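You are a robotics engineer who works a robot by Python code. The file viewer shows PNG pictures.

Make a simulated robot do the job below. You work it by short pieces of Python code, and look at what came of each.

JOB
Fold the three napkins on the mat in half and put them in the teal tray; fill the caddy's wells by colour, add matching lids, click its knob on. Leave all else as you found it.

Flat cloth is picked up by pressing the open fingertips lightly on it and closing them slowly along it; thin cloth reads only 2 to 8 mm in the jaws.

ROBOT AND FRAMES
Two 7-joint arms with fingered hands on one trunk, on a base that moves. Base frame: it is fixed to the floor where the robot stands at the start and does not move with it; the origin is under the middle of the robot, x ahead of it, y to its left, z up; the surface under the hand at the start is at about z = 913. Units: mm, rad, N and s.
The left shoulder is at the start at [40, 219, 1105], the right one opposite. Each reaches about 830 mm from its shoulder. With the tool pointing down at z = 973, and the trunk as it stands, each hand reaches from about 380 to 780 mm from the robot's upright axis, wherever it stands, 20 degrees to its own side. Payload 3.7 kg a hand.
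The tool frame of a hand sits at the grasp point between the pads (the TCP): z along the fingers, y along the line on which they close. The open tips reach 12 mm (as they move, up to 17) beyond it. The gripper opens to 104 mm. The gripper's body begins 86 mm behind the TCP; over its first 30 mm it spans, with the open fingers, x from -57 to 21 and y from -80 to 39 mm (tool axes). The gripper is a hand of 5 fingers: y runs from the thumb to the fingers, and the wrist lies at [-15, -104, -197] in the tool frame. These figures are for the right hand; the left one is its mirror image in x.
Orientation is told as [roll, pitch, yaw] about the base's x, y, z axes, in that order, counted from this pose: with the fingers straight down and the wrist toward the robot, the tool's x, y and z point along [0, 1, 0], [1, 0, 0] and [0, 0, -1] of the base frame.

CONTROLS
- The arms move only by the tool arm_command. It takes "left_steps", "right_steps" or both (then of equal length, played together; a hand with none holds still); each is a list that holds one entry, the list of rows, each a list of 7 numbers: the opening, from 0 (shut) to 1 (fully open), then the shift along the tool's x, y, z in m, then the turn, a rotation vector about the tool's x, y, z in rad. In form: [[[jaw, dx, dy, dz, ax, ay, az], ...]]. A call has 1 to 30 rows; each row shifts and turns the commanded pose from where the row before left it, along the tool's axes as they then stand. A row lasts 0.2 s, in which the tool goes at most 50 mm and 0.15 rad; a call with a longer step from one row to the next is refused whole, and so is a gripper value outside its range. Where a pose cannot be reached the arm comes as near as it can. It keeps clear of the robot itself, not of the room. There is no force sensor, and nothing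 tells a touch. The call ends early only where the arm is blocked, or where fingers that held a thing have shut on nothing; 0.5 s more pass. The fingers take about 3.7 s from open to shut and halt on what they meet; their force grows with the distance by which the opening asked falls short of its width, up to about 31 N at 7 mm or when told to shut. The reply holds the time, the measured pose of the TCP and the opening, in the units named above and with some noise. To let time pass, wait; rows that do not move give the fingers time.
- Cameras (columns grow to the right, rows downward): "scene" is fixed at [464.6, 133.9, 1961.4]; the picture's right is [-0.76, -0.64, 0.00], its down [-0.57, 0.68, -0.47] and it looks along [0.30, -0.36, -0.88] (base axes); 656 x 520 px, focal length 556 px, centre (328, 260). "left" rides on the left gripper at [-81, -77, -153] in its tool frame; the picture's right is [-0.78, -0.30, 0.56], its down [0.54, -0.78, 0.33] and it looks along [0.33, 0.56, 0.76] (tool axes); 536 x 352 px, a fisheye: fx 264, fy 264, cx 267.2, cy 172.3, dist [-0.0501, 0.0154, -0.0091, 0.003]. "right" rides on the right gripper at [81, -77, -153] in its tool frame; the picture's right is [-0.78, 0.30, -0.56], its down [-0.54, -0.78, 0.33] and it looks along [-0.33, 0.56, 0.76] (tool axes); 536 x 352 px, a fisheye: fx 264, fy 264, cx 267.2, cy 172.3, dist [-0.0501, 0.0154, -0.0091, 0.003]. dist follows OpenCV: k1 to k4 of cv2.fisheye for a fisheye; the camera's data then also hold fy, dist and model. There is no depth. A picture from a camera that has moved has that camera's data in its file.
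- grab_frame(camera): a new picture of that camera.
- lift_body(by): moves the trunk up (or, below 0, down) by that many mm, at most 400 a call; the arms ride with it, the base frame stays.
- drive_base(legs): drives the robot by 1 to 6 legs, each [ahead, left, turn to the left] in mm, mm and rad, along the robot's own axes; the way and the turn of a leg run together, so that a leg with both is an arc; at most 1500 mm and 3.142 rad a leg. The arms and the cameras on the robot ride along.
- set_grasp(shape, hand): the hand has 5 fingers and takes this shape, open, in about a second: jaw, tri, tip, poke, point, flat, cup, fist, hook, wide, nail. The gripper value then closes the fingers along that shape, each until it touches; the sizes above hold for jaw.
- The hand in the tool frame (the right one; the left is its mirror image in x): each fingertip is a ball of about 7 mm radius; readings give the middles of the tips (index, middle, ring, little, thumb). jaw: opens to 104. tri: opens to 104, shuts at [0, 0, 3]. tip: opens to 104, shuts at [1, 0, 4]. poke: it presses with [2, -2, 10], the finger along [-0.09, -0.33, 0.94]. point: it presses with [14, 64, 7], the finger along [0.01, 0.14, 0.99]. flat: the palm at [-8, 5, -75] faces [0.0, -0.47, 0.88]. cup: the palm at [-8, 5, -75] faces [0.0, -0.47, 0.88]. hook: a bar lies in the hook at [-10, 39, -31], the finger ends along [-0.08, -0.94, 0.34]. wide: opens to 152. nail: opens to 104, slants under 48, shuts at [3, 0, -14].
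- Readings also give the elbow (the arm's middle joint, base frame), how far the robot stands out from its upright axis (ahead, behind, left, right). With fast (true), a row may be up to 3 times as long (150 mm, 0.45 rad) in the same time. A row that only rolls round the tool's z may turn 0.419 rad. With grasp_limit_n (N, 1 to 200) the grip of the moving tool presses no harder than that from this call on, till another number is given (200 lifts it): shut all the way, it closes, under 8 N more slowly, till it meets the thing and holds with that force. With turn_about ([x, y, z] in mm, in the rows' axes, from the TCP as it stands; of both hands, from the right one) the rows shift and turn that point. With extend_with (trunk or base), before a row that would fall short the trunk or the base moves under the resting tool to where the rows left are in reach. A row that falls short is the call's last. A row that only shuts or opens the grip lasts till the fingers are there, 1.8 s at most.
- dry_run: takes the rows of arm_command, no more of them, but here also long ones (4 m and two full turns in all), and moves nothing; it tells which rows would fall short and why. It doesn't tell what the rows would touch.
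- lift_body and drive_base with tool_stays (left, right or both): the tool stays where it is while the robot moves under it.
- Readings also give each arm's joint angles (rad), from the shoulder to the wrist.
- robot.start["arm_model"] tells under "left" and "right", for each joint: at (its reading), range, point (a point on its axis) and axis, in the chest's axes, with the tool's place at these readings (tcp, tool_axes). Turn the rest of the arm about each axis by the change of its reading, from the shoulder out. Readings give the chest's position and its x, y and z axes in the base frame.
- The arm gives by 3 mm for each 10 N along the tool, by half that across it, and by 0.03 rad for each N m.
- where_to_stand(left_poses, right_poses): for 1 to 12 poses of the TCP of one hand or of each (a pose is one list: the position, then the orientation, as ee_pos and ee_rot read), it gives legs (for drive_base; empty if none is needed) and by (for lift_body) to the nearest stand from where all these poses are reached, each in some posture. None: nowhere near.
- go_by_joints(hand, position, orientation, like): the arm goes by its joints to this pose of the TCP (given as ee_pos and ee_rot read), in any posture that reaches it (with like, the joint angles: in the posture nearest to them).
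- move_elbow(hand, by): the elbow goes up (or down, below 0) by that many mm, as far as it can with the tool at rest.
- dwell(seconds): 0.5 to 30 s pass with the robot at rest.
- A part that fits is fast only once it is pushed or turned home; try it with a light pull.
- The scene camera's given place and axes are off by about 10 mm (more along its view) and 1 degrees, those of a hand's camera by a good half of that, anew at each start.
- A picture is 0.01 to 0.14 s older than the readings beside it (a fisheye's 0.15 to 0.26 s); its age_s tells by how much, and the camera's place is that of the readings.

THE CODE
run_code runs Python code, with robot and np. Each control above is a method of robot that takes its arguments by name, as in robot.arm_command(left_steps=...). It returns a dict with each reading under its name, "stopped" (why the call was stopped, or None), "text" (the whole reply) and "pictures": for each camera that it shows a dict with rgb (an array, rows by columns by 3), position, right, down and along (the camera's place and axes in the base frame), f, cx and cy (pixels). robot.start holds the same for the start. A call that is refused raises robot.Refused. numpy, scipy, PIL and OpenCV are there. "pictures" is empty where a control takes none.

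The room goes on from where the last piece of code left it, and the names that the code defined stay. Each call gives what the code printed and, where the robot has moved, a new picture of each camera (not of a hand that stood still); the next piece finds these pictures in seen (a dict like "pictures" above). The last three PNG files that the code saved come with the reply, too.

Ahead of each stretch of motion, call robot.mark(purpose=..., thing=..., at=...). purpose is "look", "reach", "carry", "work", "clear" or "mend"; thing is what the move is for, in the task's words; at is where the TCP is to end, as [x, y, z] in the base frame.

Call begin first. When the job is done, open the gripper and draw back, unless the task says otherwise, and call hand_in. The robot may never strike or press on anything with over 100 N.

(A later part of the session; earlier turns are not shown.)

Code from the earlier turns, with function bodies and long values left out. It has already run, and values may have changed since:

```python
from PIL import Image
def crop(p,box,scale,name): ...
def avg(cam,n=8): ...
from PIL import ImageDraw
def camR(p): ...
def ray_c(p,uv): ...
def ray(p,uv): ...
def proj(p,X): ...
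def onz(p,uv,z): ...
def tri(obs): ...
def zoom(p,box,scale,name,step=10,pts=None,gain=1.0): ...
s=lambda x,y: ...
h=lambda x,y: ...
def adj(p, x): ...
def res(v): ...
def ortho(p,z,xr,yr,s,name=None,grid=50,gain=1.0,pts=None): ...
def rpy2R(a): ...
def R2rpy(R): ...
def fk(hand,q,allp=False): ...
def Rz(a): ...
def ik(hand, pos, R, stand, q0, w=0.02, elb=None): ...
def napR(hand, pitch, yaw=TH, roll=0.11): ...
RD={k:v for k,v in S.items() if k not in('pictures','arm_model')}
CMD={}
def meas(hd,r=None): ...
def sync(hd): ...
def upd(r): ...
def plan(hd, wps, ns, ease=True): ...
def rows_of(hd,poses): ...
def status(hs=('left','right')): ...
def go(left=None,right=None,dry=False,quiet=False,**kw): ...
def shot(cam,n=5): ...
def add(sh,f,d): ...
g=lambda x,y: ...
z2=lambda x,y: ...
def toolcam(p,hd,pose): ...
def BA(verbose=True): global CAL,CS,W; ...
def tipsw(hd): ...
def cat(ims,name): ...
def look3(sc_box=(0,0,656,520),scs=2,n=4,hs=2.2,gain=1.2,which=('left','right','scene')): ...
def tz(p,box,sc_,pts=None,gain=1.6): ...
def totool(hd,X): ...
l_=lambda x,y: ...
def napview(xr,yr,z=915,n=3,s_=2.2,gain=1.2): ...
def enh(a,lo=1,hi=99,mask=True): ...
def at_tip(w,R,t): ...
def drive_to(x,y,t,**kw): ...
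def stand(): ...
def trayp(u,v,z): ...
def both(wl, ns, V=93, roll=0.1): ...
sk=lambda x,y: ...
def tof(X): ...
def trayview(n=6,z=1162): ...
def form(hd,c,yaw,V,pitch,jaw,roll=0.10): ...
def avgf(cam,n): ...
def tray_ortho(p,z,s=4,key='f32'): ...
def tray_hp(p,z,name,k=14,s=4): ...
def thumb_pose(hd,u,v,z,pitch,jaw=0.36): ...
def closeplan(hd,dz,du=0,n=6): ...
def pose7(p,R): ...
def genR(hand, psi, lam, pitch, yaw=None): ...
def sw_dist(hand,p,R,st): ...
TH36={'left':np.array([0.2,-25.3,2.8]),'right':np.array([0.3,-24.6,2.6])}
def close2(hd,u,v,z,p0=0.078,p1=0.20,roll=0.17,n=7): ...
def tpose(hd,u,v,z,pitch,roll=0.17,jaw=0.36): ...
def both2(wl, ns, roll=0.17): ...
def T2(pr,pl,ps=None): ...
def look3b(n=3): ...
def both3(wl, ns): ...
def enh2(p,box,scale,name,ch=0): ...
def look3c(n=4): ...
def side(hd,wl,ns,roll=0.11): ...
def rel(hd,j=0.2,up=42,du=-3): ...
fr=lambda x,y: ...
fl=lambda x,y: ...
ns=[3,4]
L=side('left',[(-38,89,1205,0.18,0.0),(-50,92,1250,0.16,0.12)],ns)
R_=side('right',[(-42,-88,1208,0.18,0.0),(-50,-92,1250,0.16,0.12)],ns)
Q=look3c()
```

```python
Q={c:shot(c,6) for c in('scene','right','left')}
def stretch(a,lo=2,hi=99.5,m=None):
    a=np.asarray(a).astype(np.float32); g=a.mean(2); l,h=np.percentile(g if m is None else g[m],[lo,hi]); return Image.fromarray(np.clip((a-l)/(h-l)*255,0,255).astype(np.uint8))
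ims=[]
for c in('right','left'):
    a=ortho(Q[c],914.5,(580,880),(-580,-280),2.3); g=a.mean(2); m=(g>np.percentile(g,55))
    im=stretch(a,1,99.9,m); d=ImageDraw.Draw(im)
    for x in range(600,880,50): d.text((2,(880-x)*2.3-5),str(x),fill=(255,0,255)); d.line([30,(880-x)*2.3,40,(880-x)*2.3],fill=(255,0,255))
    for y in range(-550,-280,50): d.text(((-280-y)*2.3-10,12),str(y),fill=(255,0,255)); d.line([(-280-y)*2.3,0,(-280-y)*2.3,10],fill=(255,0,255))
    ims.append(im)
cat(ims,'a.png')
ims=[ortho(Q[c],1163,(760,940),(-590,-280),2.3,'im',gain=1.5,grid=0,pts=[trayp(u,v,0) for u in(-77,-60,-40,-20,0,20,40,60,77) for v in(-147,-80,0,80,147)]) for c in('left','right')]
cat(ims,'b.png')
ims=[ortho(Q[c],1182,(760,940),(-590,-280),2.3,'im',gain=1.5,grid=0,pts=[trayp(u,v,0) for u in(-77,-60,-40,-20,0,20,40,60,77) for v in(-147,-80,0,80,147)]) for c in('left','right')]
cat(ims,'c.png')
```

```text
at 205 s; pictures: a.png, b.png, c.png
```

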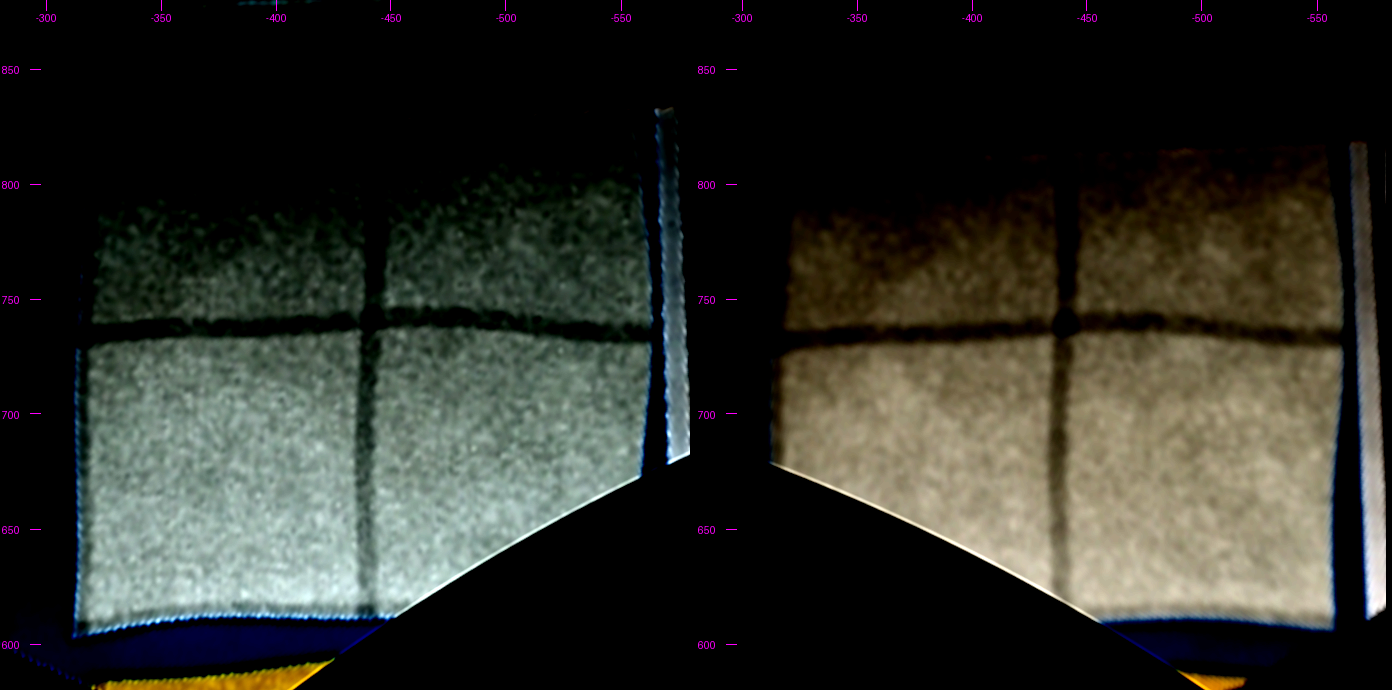

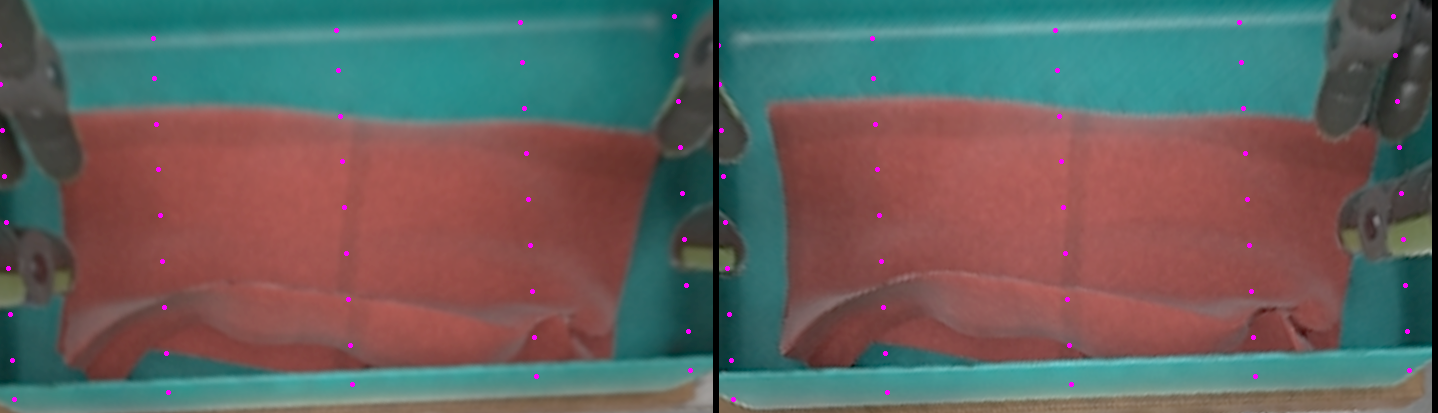

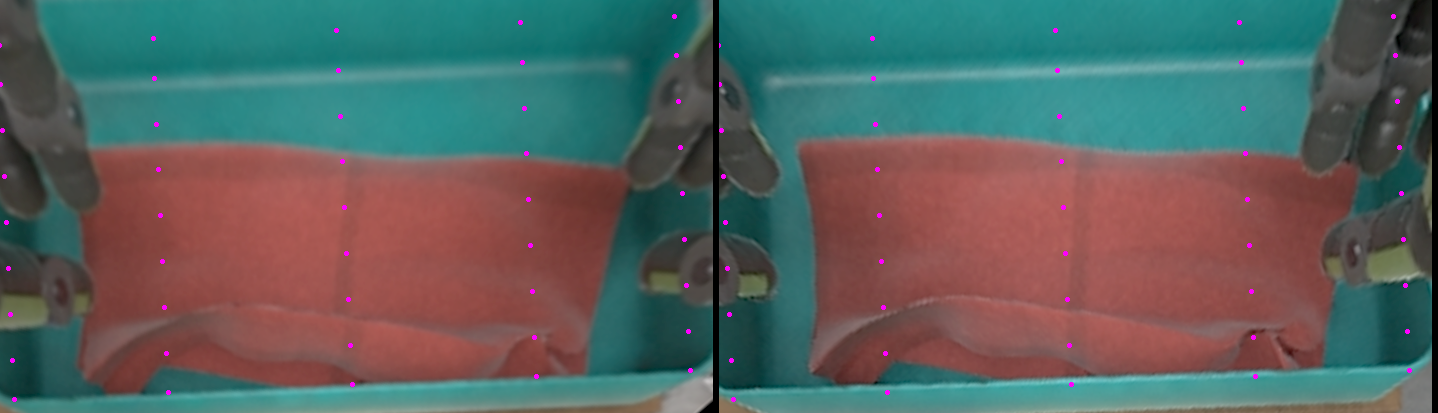

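```python
ortho(Q['scene'],914.5,(300,620),(-600,-290),3.2,'a.png',gain=1.0)
YA=0.03
def mpose(hd,x,y,z,pitch,jaw,roll=0.10,yaw=YA):
    # place of the thumb tip's middle
    R=genR(hd,0,-roll,pitch,yaw); th=TH36[hd]+np.array([0,-52*(jaw-0.36),0]); return (at_tip([x,y,z],R,th),R,jaw)
def wp(hd,x,y,z,pitch,jaw,roll=0.10,yaw=YA): return (np.array([x,y,z],float),genR(hd,0,-roll,pitch,yaw),jaw)
ns=[4,7,4]
L=plan('left',[wp('left',700,-343,1228,0.16,0.3),wp('left',520,-350,1050,0.12,0.42),mpose('left',433,-352,962,0.08,0.42)],ns)
R_=plan('right',[wp('right',708,-527,1228,0.16,0.3),wp('right',526,-534,1050,0.12,0.42),mpose('right',438,-536,962,0.08,0.42)],ns)
r=go(L,R_,dry=True)
for hd,P in(('left',L),('right',R_)):
    q=np.array(RD[hd+'_joint angles'])
    for p,R,j in P: q,e,er,pts=ik(hd,p,R,stand(),q)
    print(hd,np.round(q,2),e,er,np.round(pts[3]),np.round(pts[5]))
```

```text
left 15 rows, max step 41.1 0.013
right 15 rows, max step 41.3 0.013
every row is in reach
left fingertips at the last pose, as now bent (base frame): [[474.0, -356.0, 966.0], [473.0, -339.0, 964.0], [474.0, -322.0, 966.0], [474.0, -307.0, 977.0], [447.0, -351.0, 963.0]]
right fingertips at the last pose, as now bent (base frame): [[479.0, -529.0, 964.0], [480.0, -546.0, 962.0], [481.0, -564.0, 965.0], [483.0, -580.0, 975.0], [451.0, -536.0, 962.0]]
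left [ 1.62  0.72 -1.98  2.4   0.56 -1.37  1.92] 6.099384446004604e-05 5.524186439746528e-07 [ 349.  -40. 1239.] [ 340. -320. 1153.]
right [ 1.2   0.72 -1.55  2.39  0.49 -1.6   1.67] 5.168934139955984e-05 4.54427917056045e-07 [ 367. -867. 1144.] [ 347. -574. 1153.]
at 205 s; pictures: scene, a.png
```

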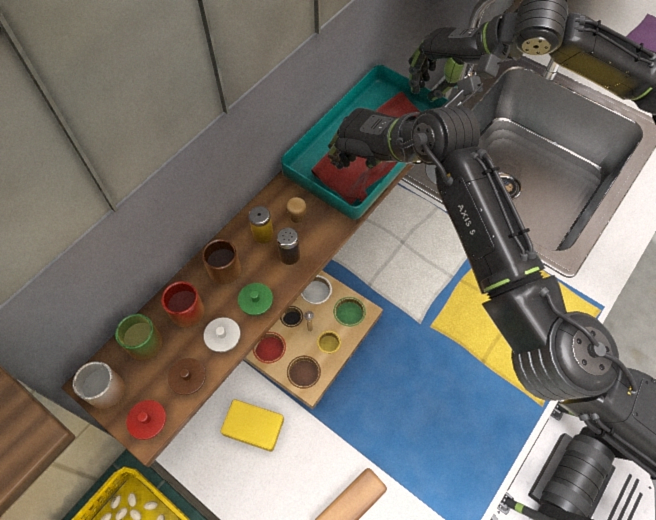

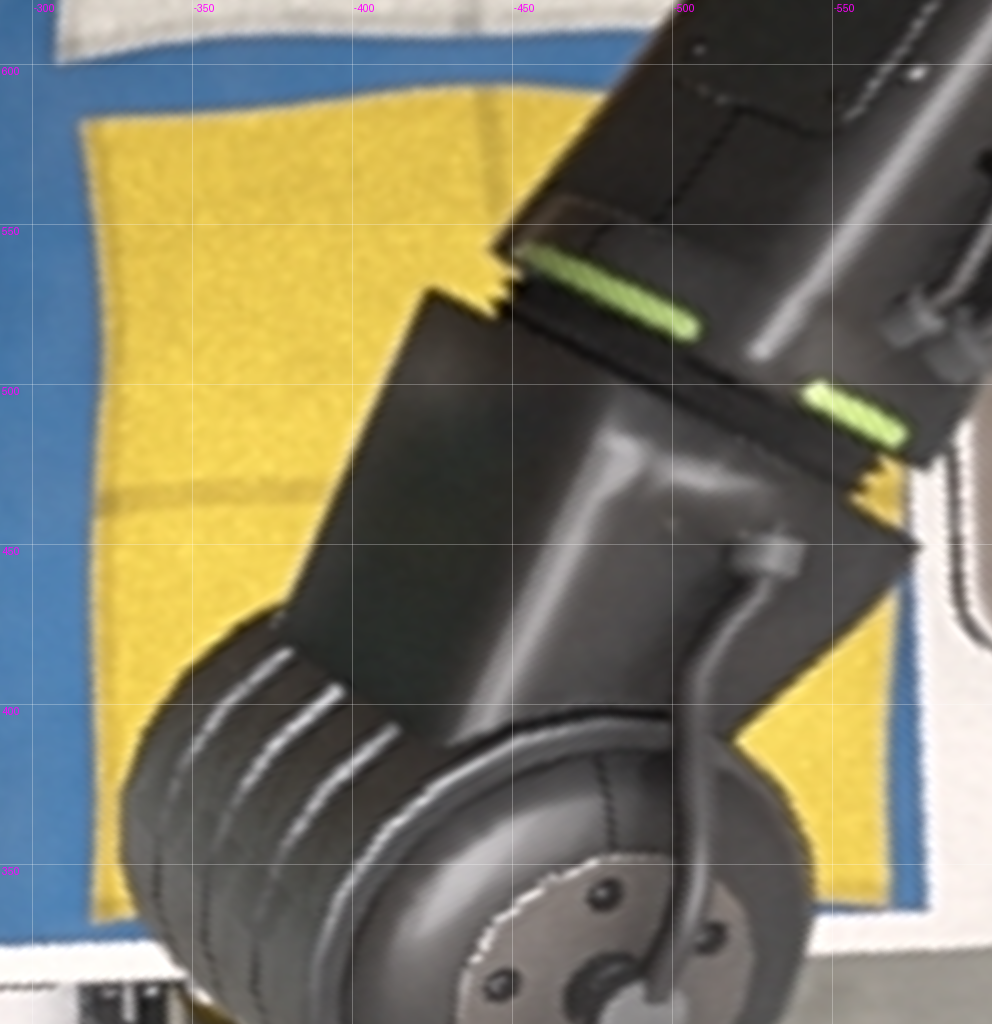

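```python
robot.mark(purpose='reach',thing='yellow napkin',at=[464,-446,925])
ns=[4,7,4]
L=plan('left',[wp('left',700,-343,1228,0.16,0.3),wp('left',520,-351,1050,0.12,0.42),mpose('left',436,-354,950,0.06,0.42)],ns)
R_=plan('right',[wp('right',708,-527,1228,0.16,0.3),wp('right',526,-535,1050,0.12,0.42),mpose('right',441,-538,951,0.06,0.42)],ns)
go(L,R_)
Q=napview((320,610),(-600,-290),z=914.5,gain=1.0)
```

```text
t 209.3 stopped: None | base [75.2, -463.1, 0.041] chest [74.0, -465.7, 1233.3]
  left pos [ 464.6 -352.1  955.1] dev [0.41 0.97 0.59] rotdev [0.0, -0.004, 0.001] w 40.3 elb [351.1, -48.2, 1250.1] q [1.669, 0.688, -2.059, 2.365, 0.562, -1.312, 1.962]
  right pos [ 469.8 -537.9  955.6] dev [ 1.28 -0.17  0.39] rotdev [-0.002, -0.003, -0.002] w 43.8 elb [363.0, -869.0, 1148.1] q [1.223, 0.724, -1.585, 2.358, 0.497, -1.55, 1.679]
at 209 s; pictures: scene, right, left, a.png, b.png
```

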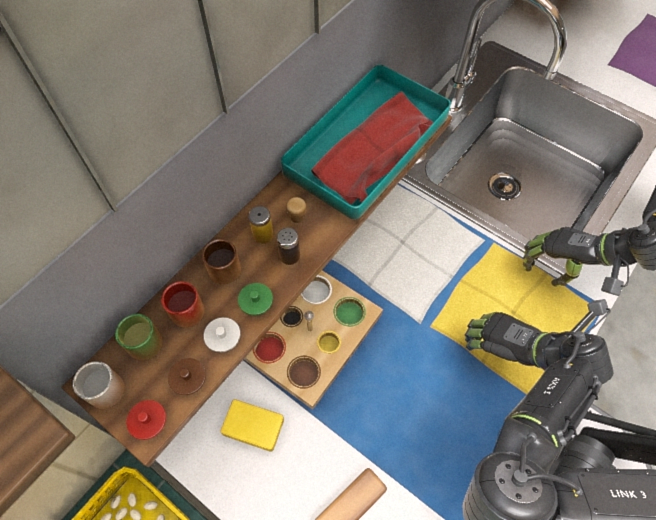

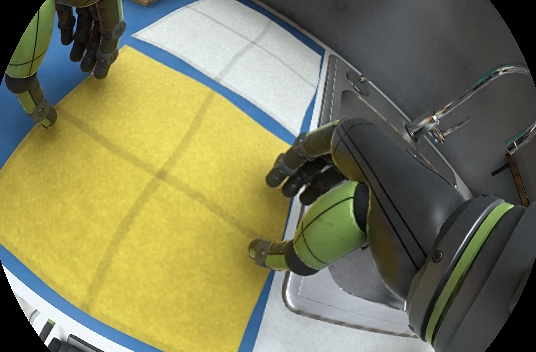

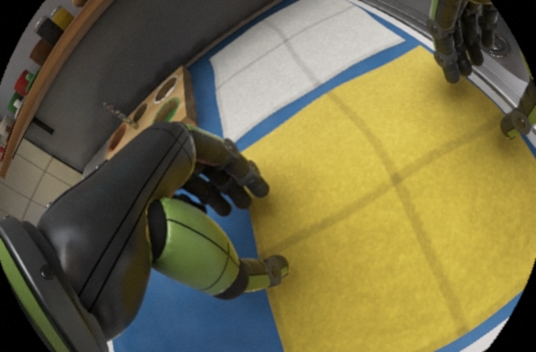

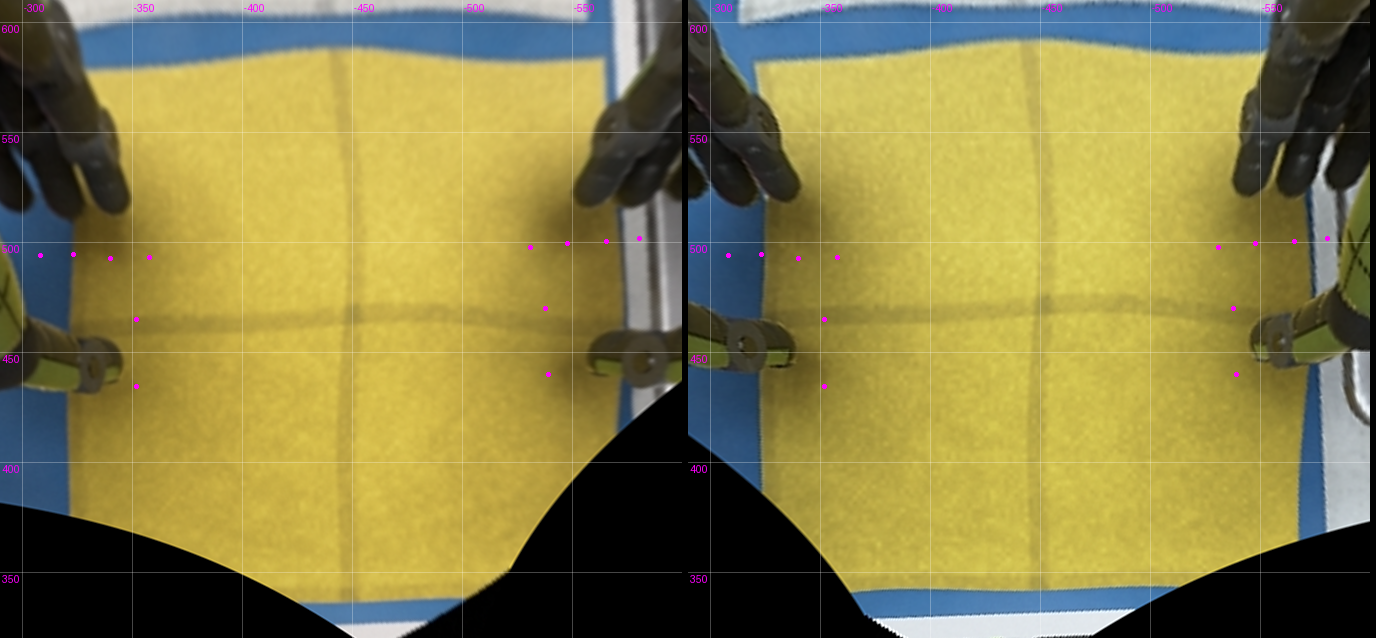

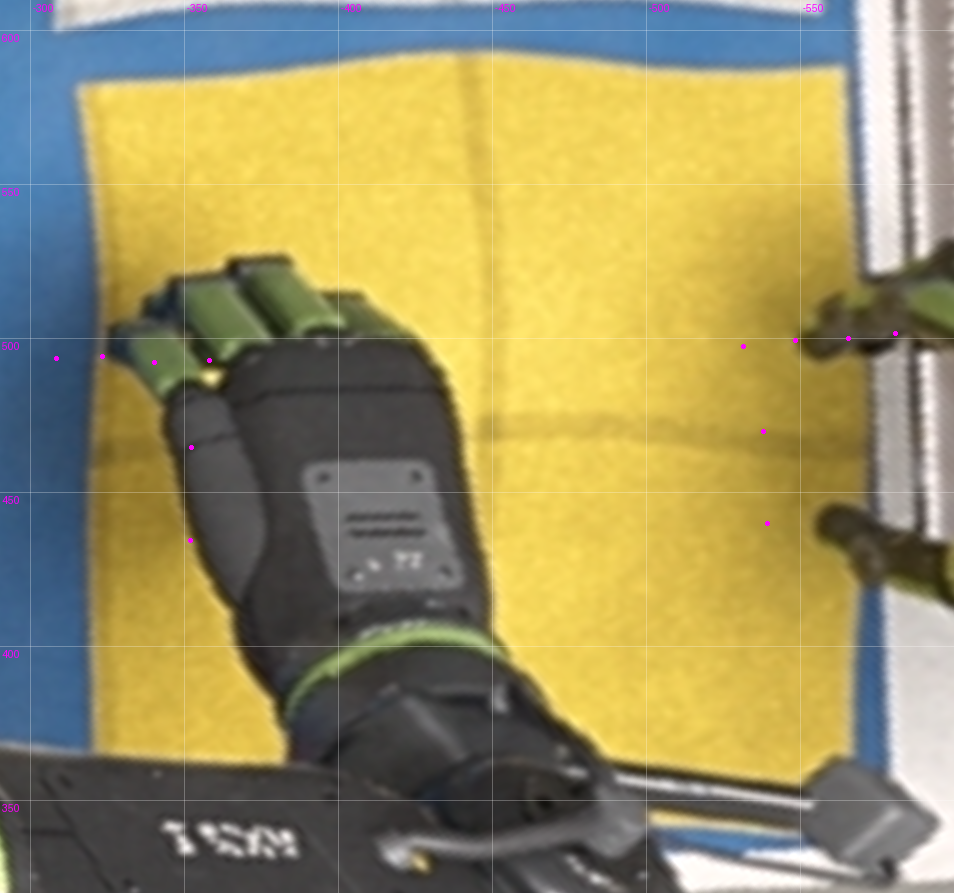

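```python
ns=[3,3]
L=plan('left',[mpose('left',429,-355.5,925,0.06,0.42),mpose('left',429,-355.5,915.6,0.06,0.42)],ns)
R_=plan('right',[mpose('right',434.5,-539,926,0.06,0.42),mpose('right',434.5,-539,917.0,0.06,0.42)],ns)
go(L,R_)
for hd in('left','right'): print(hd,np.round(tipsw(hd),1).tolist())
```

```text
t 210.9 stopped: None | base [75.1, -463.1, 0.041] chest [71.2, -466.1, 1234.1]
  left pos [ 456.8 -354.3  925.1] dev [-0.39  0.27  4.99] rotdev [-0.0, -0.0, 0.002] w 42.2 elb [354.3, -52.0, 1226.2] q [1.576, 0.668, -2.089, 2.334, 0.461, -1.314, 1.991]
  right pos [ 463.3 -538.3  926.3] dev [1.28 0.43 5.09] rotdev [0.001, 0.0, -0.002] w 44.2 elb [356.9, -868.9, 1133.9] q [1.164, 0.726, -1.644, 2.328, 0.403, -1.503, 1.703]
left [[485.1, -360.0, 923.6], [484.5, -342.4, 922.2], [486.4, -325.4, 922.9], [485.9, -310.5, 935.0], [426.6, -354.1, 919.9]]
right [[491.1, -531.6, 924.4], [492.9, -548.5, 923.1], [493.6, -565.9, 925.0], [495.2, -581.1, 936.0], [433.5, -539.7, 921.3]]
at 211 s; pictures: scene, right, left
```

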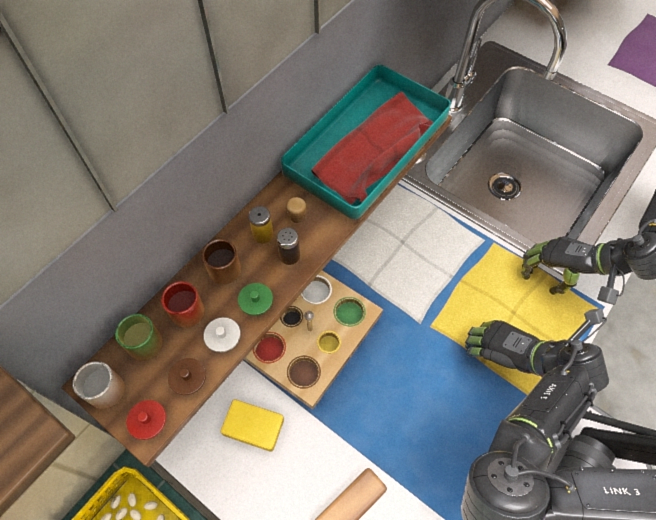

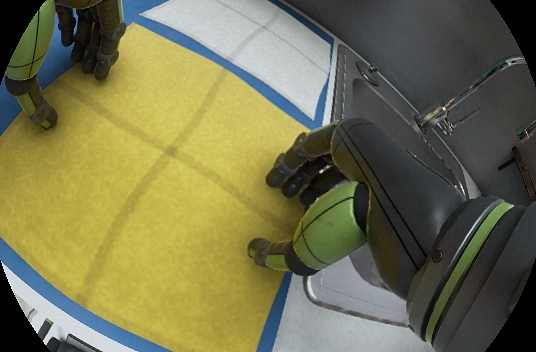

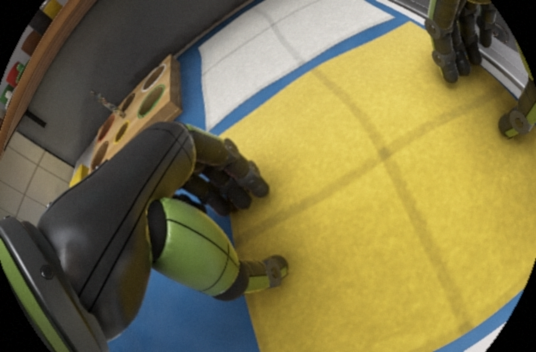

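```python
def closem(hd,dz,ps,roll=0.10,yaw=YA):
    p0=CMD[hd][0]+np.array([0,0,dz]); j=CMD[hd][2]
    rows=[(p0,genR(hd,0,-roll,ps[0],yaw),j)]+[(p0,genR(hd,0,-roll,p_,yaw),0.0) for p_ in ps[1:]]
    return rows+[rows[-1]]
ps=[.038,.04,.043,.05,.06,.07,.085,.105,.13]
go(closem('left',0.3,ps),closem('right',0.4,ps),grasp_limit_n=16)
for hd in('left','right'): print(hd,RD[hd+'_fingertips'])
Q=napview((320,610),(-600,-290),z=914.5,gain=1.0)
```

```text
t 213.4 stopped: None | base [75.1, -463.1, 0.041] chest [70.6, -465.9, 1233.2]
  left pos [ 454.6 -354.6  922.6] dev [-2.59 -0.03  2.19] rotdev [0.001, 0.005, -0.004] w 0.6 elb [356.0, -55.0, 1217.9] q [1.55, 0.656, -2.121, 2.358, 0.347, -1.368, 2.04]
  right pos [ 460.  -538.6  926.6] dev [-2.02  0.13  4.99] rotdev [-0.0, 0.012, 0.003] w 2.6 elb [354.9, -868.9, 1127.8] q [1.141, 0.726, -1.667, 2.358, 0.304, -1.531, 1.723]
left [[-3.6, -3.0, 1.9], [10.1, -4.6, 2.0], [27.9, 0.1, -0.8], [42.0, 1.8, -12.7], [1.1, -12.3, 2.0]]
right [[6.3, -4.1, 1.6], [-11.6, -2.7, 1.8], [-28.3, -0.5, 0.5], [-42.7, 1.6, -11.3], [-0.7, -18.3, 3.3]]
at 214 s; pictures: scene, right, left, a.png, b.png
```

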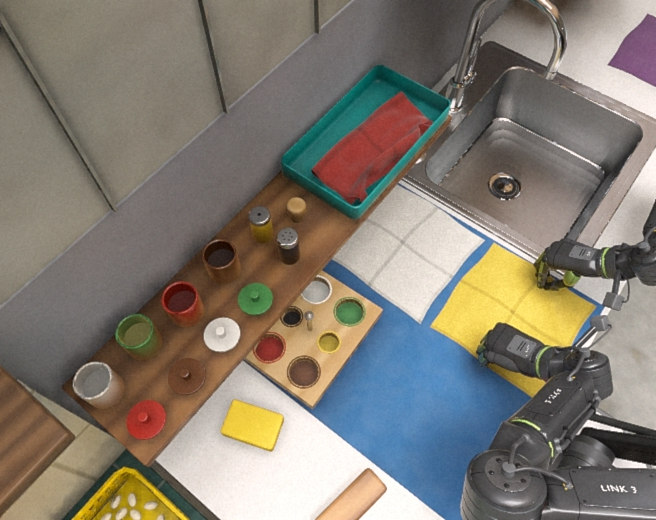

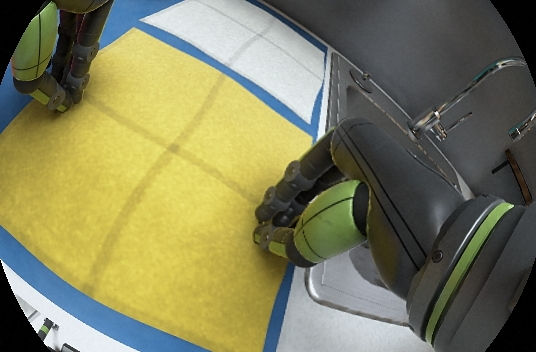

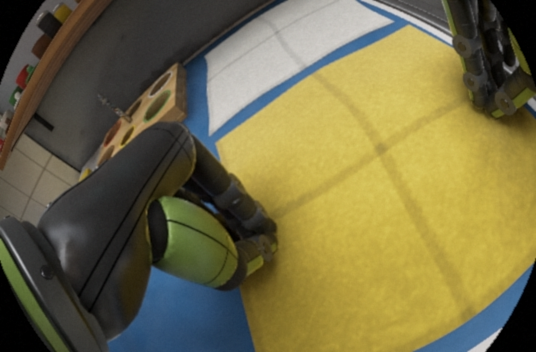

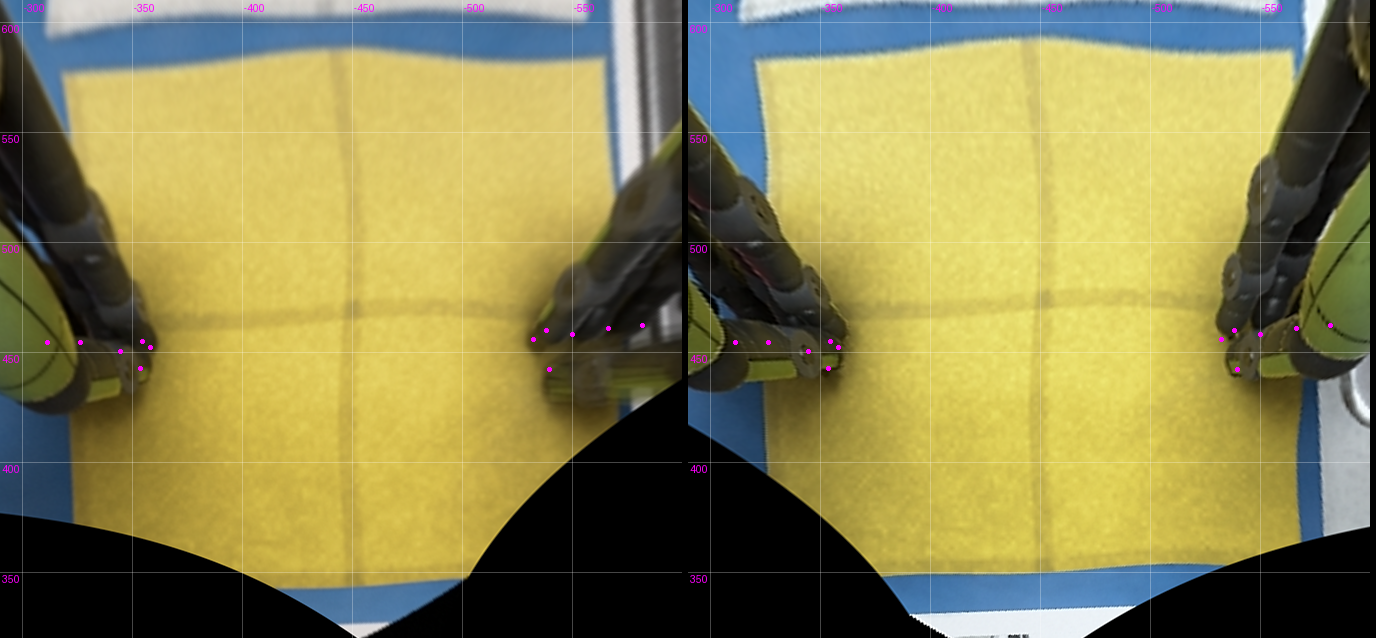

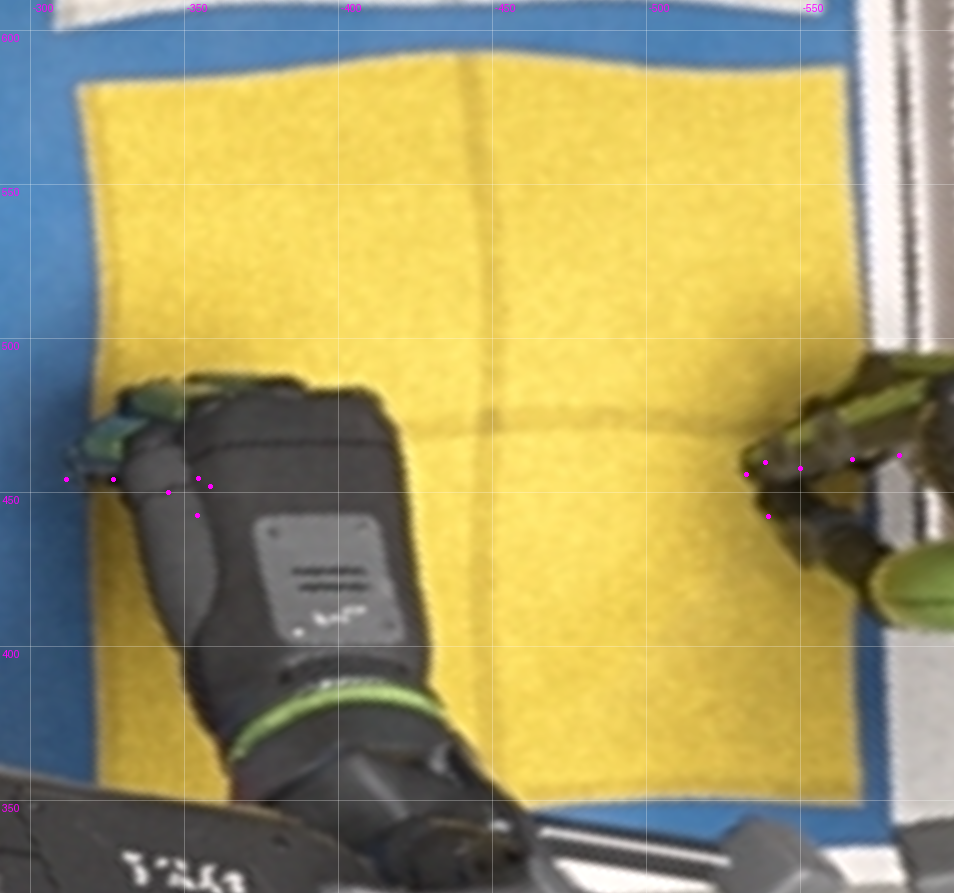

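```python
r=upd(robot.grab_frame('scene')); 
print([k for k in r.keys()])
status()
for hd in('left','right'): print(hd,RD[hd+'_fingertips'],np.round(tipsw(hd),1).tolist())
Q={c:shot(c,4) for c in('right','left')}
zoom(Q['right'],(20,50,140,140),9,'a.png',gain=1.3,step=20); zoom(Q['left'],(420,50,536,140),9,'b.png',gain=1.3,step=20)
```

```text
Traceback (most recent call last):
  File "code106", line 2, in <module>
    r=upd(robot.grab_frame('scene'));
          ~~~~~~~~~~~~~~~~^^^^^^^^^
TypeError: Robot.__getattr__.<locals>.call() takes 0 positional arguments but 1 was given
at 214 s; pictures: none, as the robot has not moved
```

```python
r=upd(robot.grab_frame(camera='scene'))
status()
for hd in('left','right'): print(hd,RD[hd+'_fingertips'],np.round(tipsw(hd),1).tolist())
Q={c:shot(c,4) for c in('right','left')}
zoom(Q['right'],(20,50,140,140),9,'a.png',gain=1.3,step=20); zoom(Q['left'],(420,50,536,140),9,'b.png',gain=1.3,step=20)
```

```text
t 213.4 stopped: None | base [75.1, -463.1, 0.041] chest [70.6, -465.9, 1233.2]
  left pos [ 454.6 -354.6  922.6] dev [-2.59 -0.03  2.19] rotdev [0.001, 0.005, -0.004] w 0.6 elb [356.0, -55.0, 1217.9] q [1.55, 0.656, -2.121, 2.358, 0.347, -1.368, 2.04]
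  right pos [ 460.  -538.6  926.6] dev [-2.02  0.13  4.99] rotdev [-0.0, 0.012, 0.003] w 2.6 elb [354.9, -868.9, 1127.8] q [1.141, 0.726, -1.667, 2.358, 0.304, -1.531, 1.723]
left [[-3.6, -3.0, 1.9], [10.1, -4.6, 2.0], [27.9, 0.1, -0.8], [42.0, 1.8, -12.7], [1.1, -12.3, 2.0]] [[451.9, -358.4, 920.7], [450.2, -344.9, 919.1], [454.2, -326.8, 920.7], [454.2, -311.5, 931.2], [442.6, -354.0, 919.0]]
right [[6.3, -4.1, 1.6], [-11.6, -2.7, 1.8], [-28.3, -0.5, 0.5], [-42.7, 1.6, -11.3], [-0.7, -18.3, 3.3]] [[455.8, -532.3, 925.2], [458.0, -550.0, 923.4], [460.8, -566.7, 923.2], [462.2, -582.2, 933.7], [442.2, -539.6, 921.1]]
at 214 s; pictures: a.png, b.png
```

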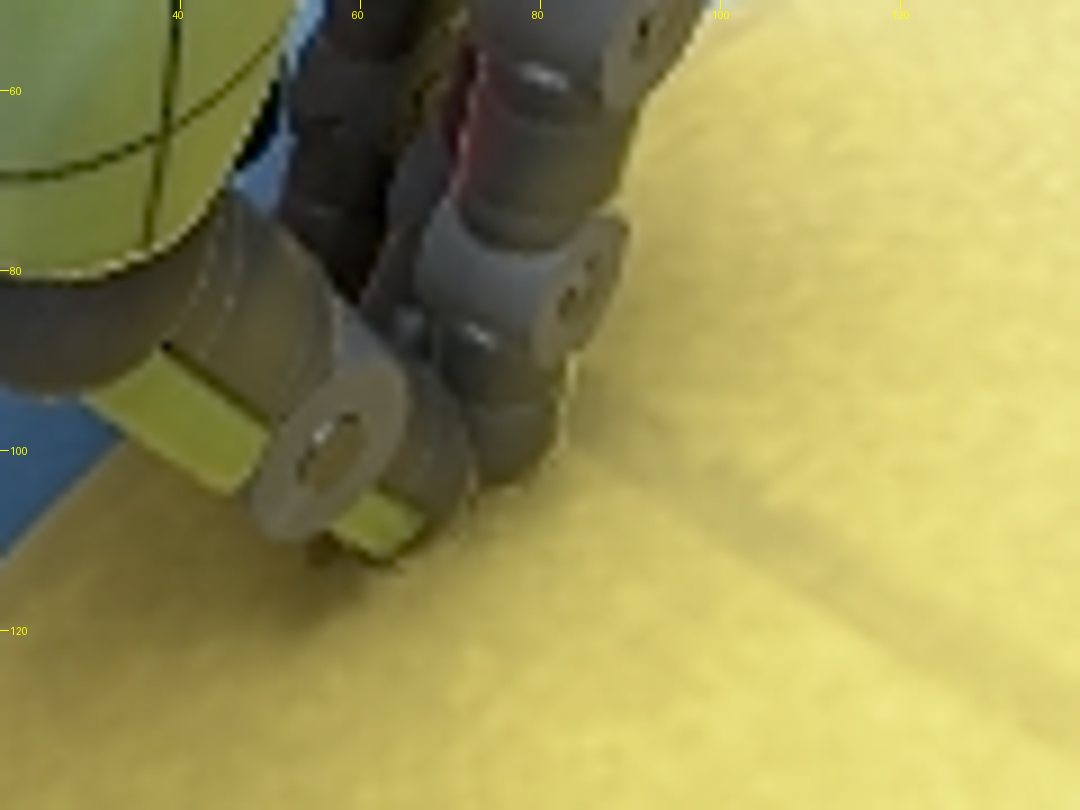

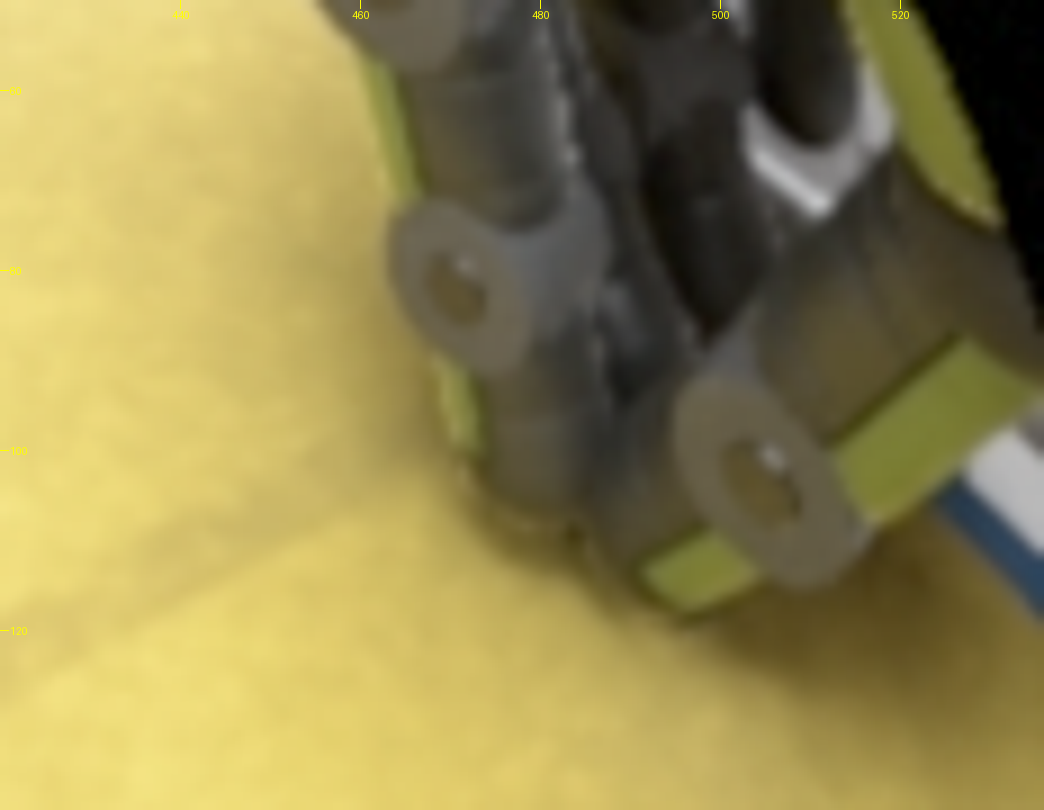

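```python
robot.mark(purpose='mend',thing='yellow napkin',at=[459,-446,924])
ns=[2,8,2,2]
def up(hd,dz,j): p,R,_=CMD[hd]; return (p+np.array([0,0,dz]),R,j)
L=plan('left',[up('left',11,0.0),mpose('left',427,-355.5,929,0.015,0.48),mpose('left',427,-355.5,922,0.015,0.48),mpose('left',427,-355.5,916.6,0.015,0.48)],ns)
R_=plan('right',[up('right',11,0.0),mpose('right',431.5,-539,930,0.022,0.48),mpose('right',431.5,-539,923,0.022,0.48),mpose('right',431.5,-539,918.2,0.022,0.48)],ns)
L=[(p,R,(0.0 if i<1 else 0.48)) for i,(p,R,j) in enumerate(L)]; R_=[(p,R,(0.0 if i<1 else 0.48)) for i,(p,R,j) in enumerate(R_)]
go(L,R_)
for hd in('left','right'): print(hd,np.round(tipsw(hd),1).tolist())
Q=napview((320,610),(-600,-290),z=914.5,gain=1.0)
```

```text
t 216.9 stopped: None | base [75.2, -463.1, 0.041] chest [72.4, -465.8, 1233.9]
  left pos [ 457.6 -354.   923.5] dev [-0.88  0.47  3.62] rotdev [-0.003, 0.001, -0.002] w 49.4 elb [354.0, -52.1, 1232.1] q [1.6, 0.668, -2.091, 2.313, 0.527, -1.267, 1.969]
  right pos [ 463.3 -538.2  925.2] dev [1.02 0.43 3.77] rotdev [0.0, -0.004, 0.003] w 49.4 elb [357.9, -868.9, 1136.1] q [1.173, 0.726, -1.63, 2.316, 0.454, -1.494, 1.684]
left [[490.1, -360.2, 920.7], [488.6, -342.4, 918.5], [488.3, -325.9, 921.5], [490.2, -310.0, 932.0], [424.6, -354.7, 920.0]]
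right [[495.4, -530.9, 922.4], [496.1, -547.5, 921.3], [496.6, -564.1, 923.1], [498.8, -581.0, 934.1], [430.1, -540.4, 921.1]]
at 217 s; pictures: scene, right, left, a.png, b.png
```

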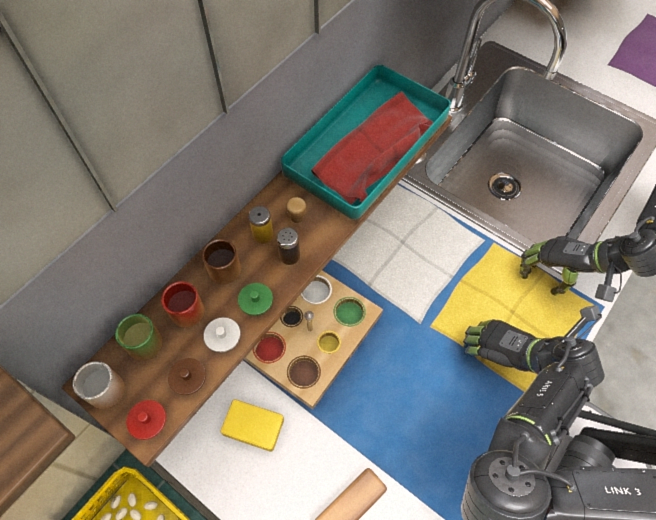

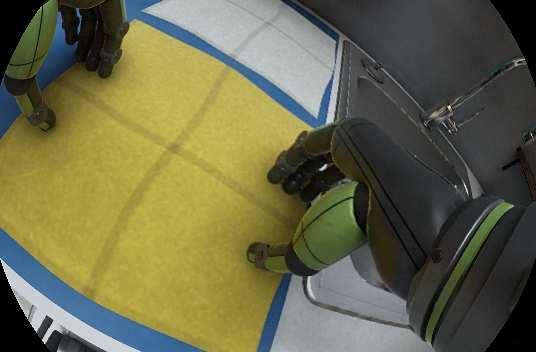

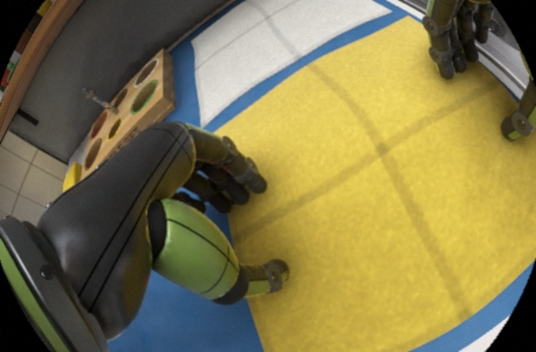

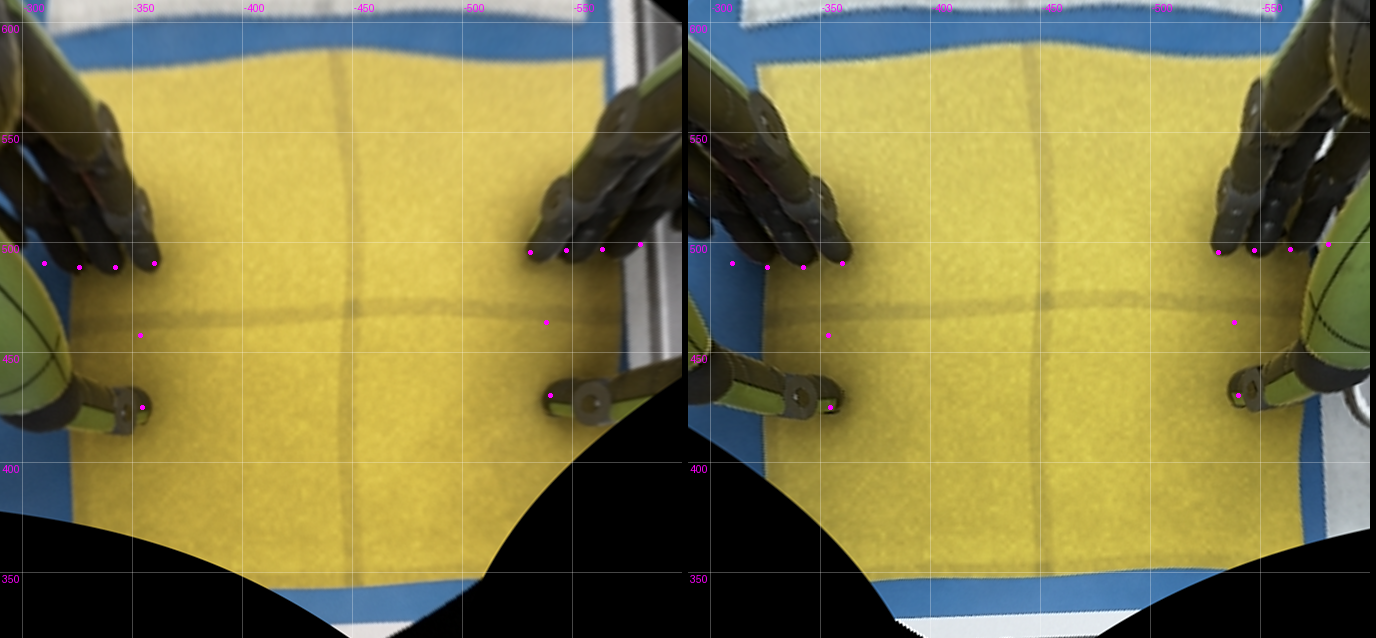

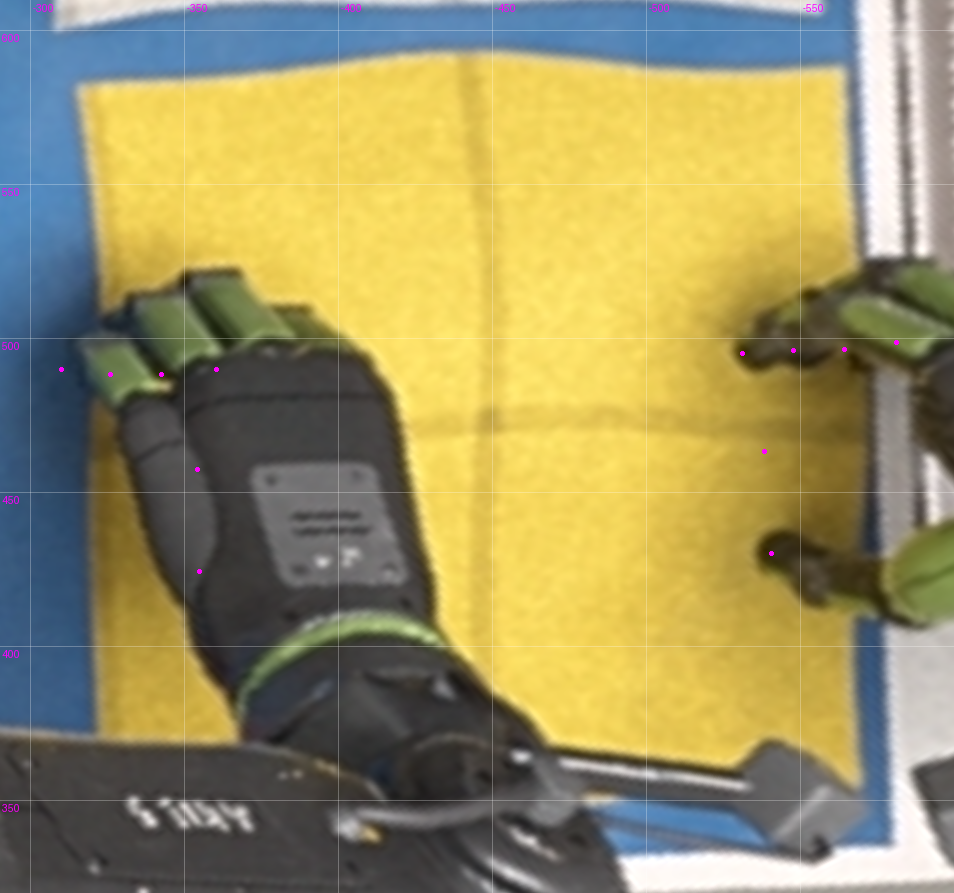

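```python
psL=[.028,.028,.03,.033,.037,.042,.05,.06,.075,.095]; psR=[.02,.02,.022,.025,.03,.035,.043,.053,.068,.09]
go(closem('left',0.0,psL),closem('right',0.0,psR),grasp_limit_n=24)
for hd in('left','right'): print(hd,RD[hd+'_fingertips'])
Q=napview((320,610),(-600,-290),z=914.5,gain=1.0)
```

```text
!!! time_s: 220.3
left_ee_pos: [458.5, -353.7, 924.5]
left_ee_rot: [-0.103, -0.024, 0.024]
left_gripper_width: 0.0
left_shape: jaw
left_fingertips: [[-6.4, 0.9, 3.4], [10.7, 0.3, 4.6], [27.4, 0.3, 0.8], [41.1, 2.5, -12.4], [0.8, -8.0, 3.7]]
left_joint angles: [1.599, 0.672, -2.091, 2.321, 0.511, -1.276, 1.972]
left_elbow: [354.0, -51.0, 1232.0]
right_ee_pos: [464.9, -537.8, 924.4]
right_ee_rot: [0.099, -0.03, 0.035]
right_gripper_width: 5.8
right_shape: jaw
right_fingertips: [[5.5, -2.2, 3.8], [-9.3, 11.9, 0.9], [-27.0, 0.5, -0.3], [-42.6, 3.8, -12.1], [-2.9, -5.2, -1.0]]
right_joint angles: [1.171, 0.726, -1.632, 2.316, 0.445, -1.491, 1.684]
right_elbow: [357.9, -868.9, 1136.1]
left joints allow a turn about the tool's z of: [1.047, -1.396]
right joints allow a turn about the tool's z of: [1.396, -1.047]
trunk travel left (down, up): [-471.0, 0.0]
robot x, y, heading: [75.1, -463.1, 0.041]
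stands out: [440.0, 290.0, 480.0, 480.0]
chest position: [73.2, -465.6, 1233.6]
chest axes: [[0.9992, 0.0405, -0.0018], [-0.0405, 0.9992, -0.0002], [0.0018, 0.0002, 1.0]]
stopped in row 2 (left hand): the held thing left the tool; the commanded pose is now the measured one
t 220.3 stopped: stopped in row 2 (left hand): the held thing left the tool; the commanded pose is now the measured one | base [75.1, -463.1, 0.041] chest [73.2, -465.6, 1233.6]
  left pos [ 458.5 -353.7  924.5] dev [0.02 0.77 4.62] rotdev [-0.005, 0.071, -0.006] w 0.0 elb [354.0, -51.0, 1232.0] q [1.599, 0.672, -2.091, 2.321, 0.511, -1.276, 1.972]
  right pos [ 464.9 -537.8  924.4] dev [2.62 0.83 2.97] rotdev [-0.003, 0.06, 0.005] w 5.8 elb [357.9, -868.9, 1136.1] q [1.171, 0.726, -1.632, 2.316, 0.445, -1.491, 1.684]
left [[-6.4, 0.9, 3.4], [10.7, 0.3, 4.6], [27.4, 0.3, 0.8], [41.1, 2.5, -12.4], [0.8, -8.0, 3.7]]
right [[5.5, -2.2, 3.8], [-9.3, 11.9, 0.9], [-27.0, 0.5, -0.3], [-42.6, 3.8, -12.1], [-2.9, -5.2, -1.0]]
at 221 s; pictures: scene, right, left, a.png, b.png
```

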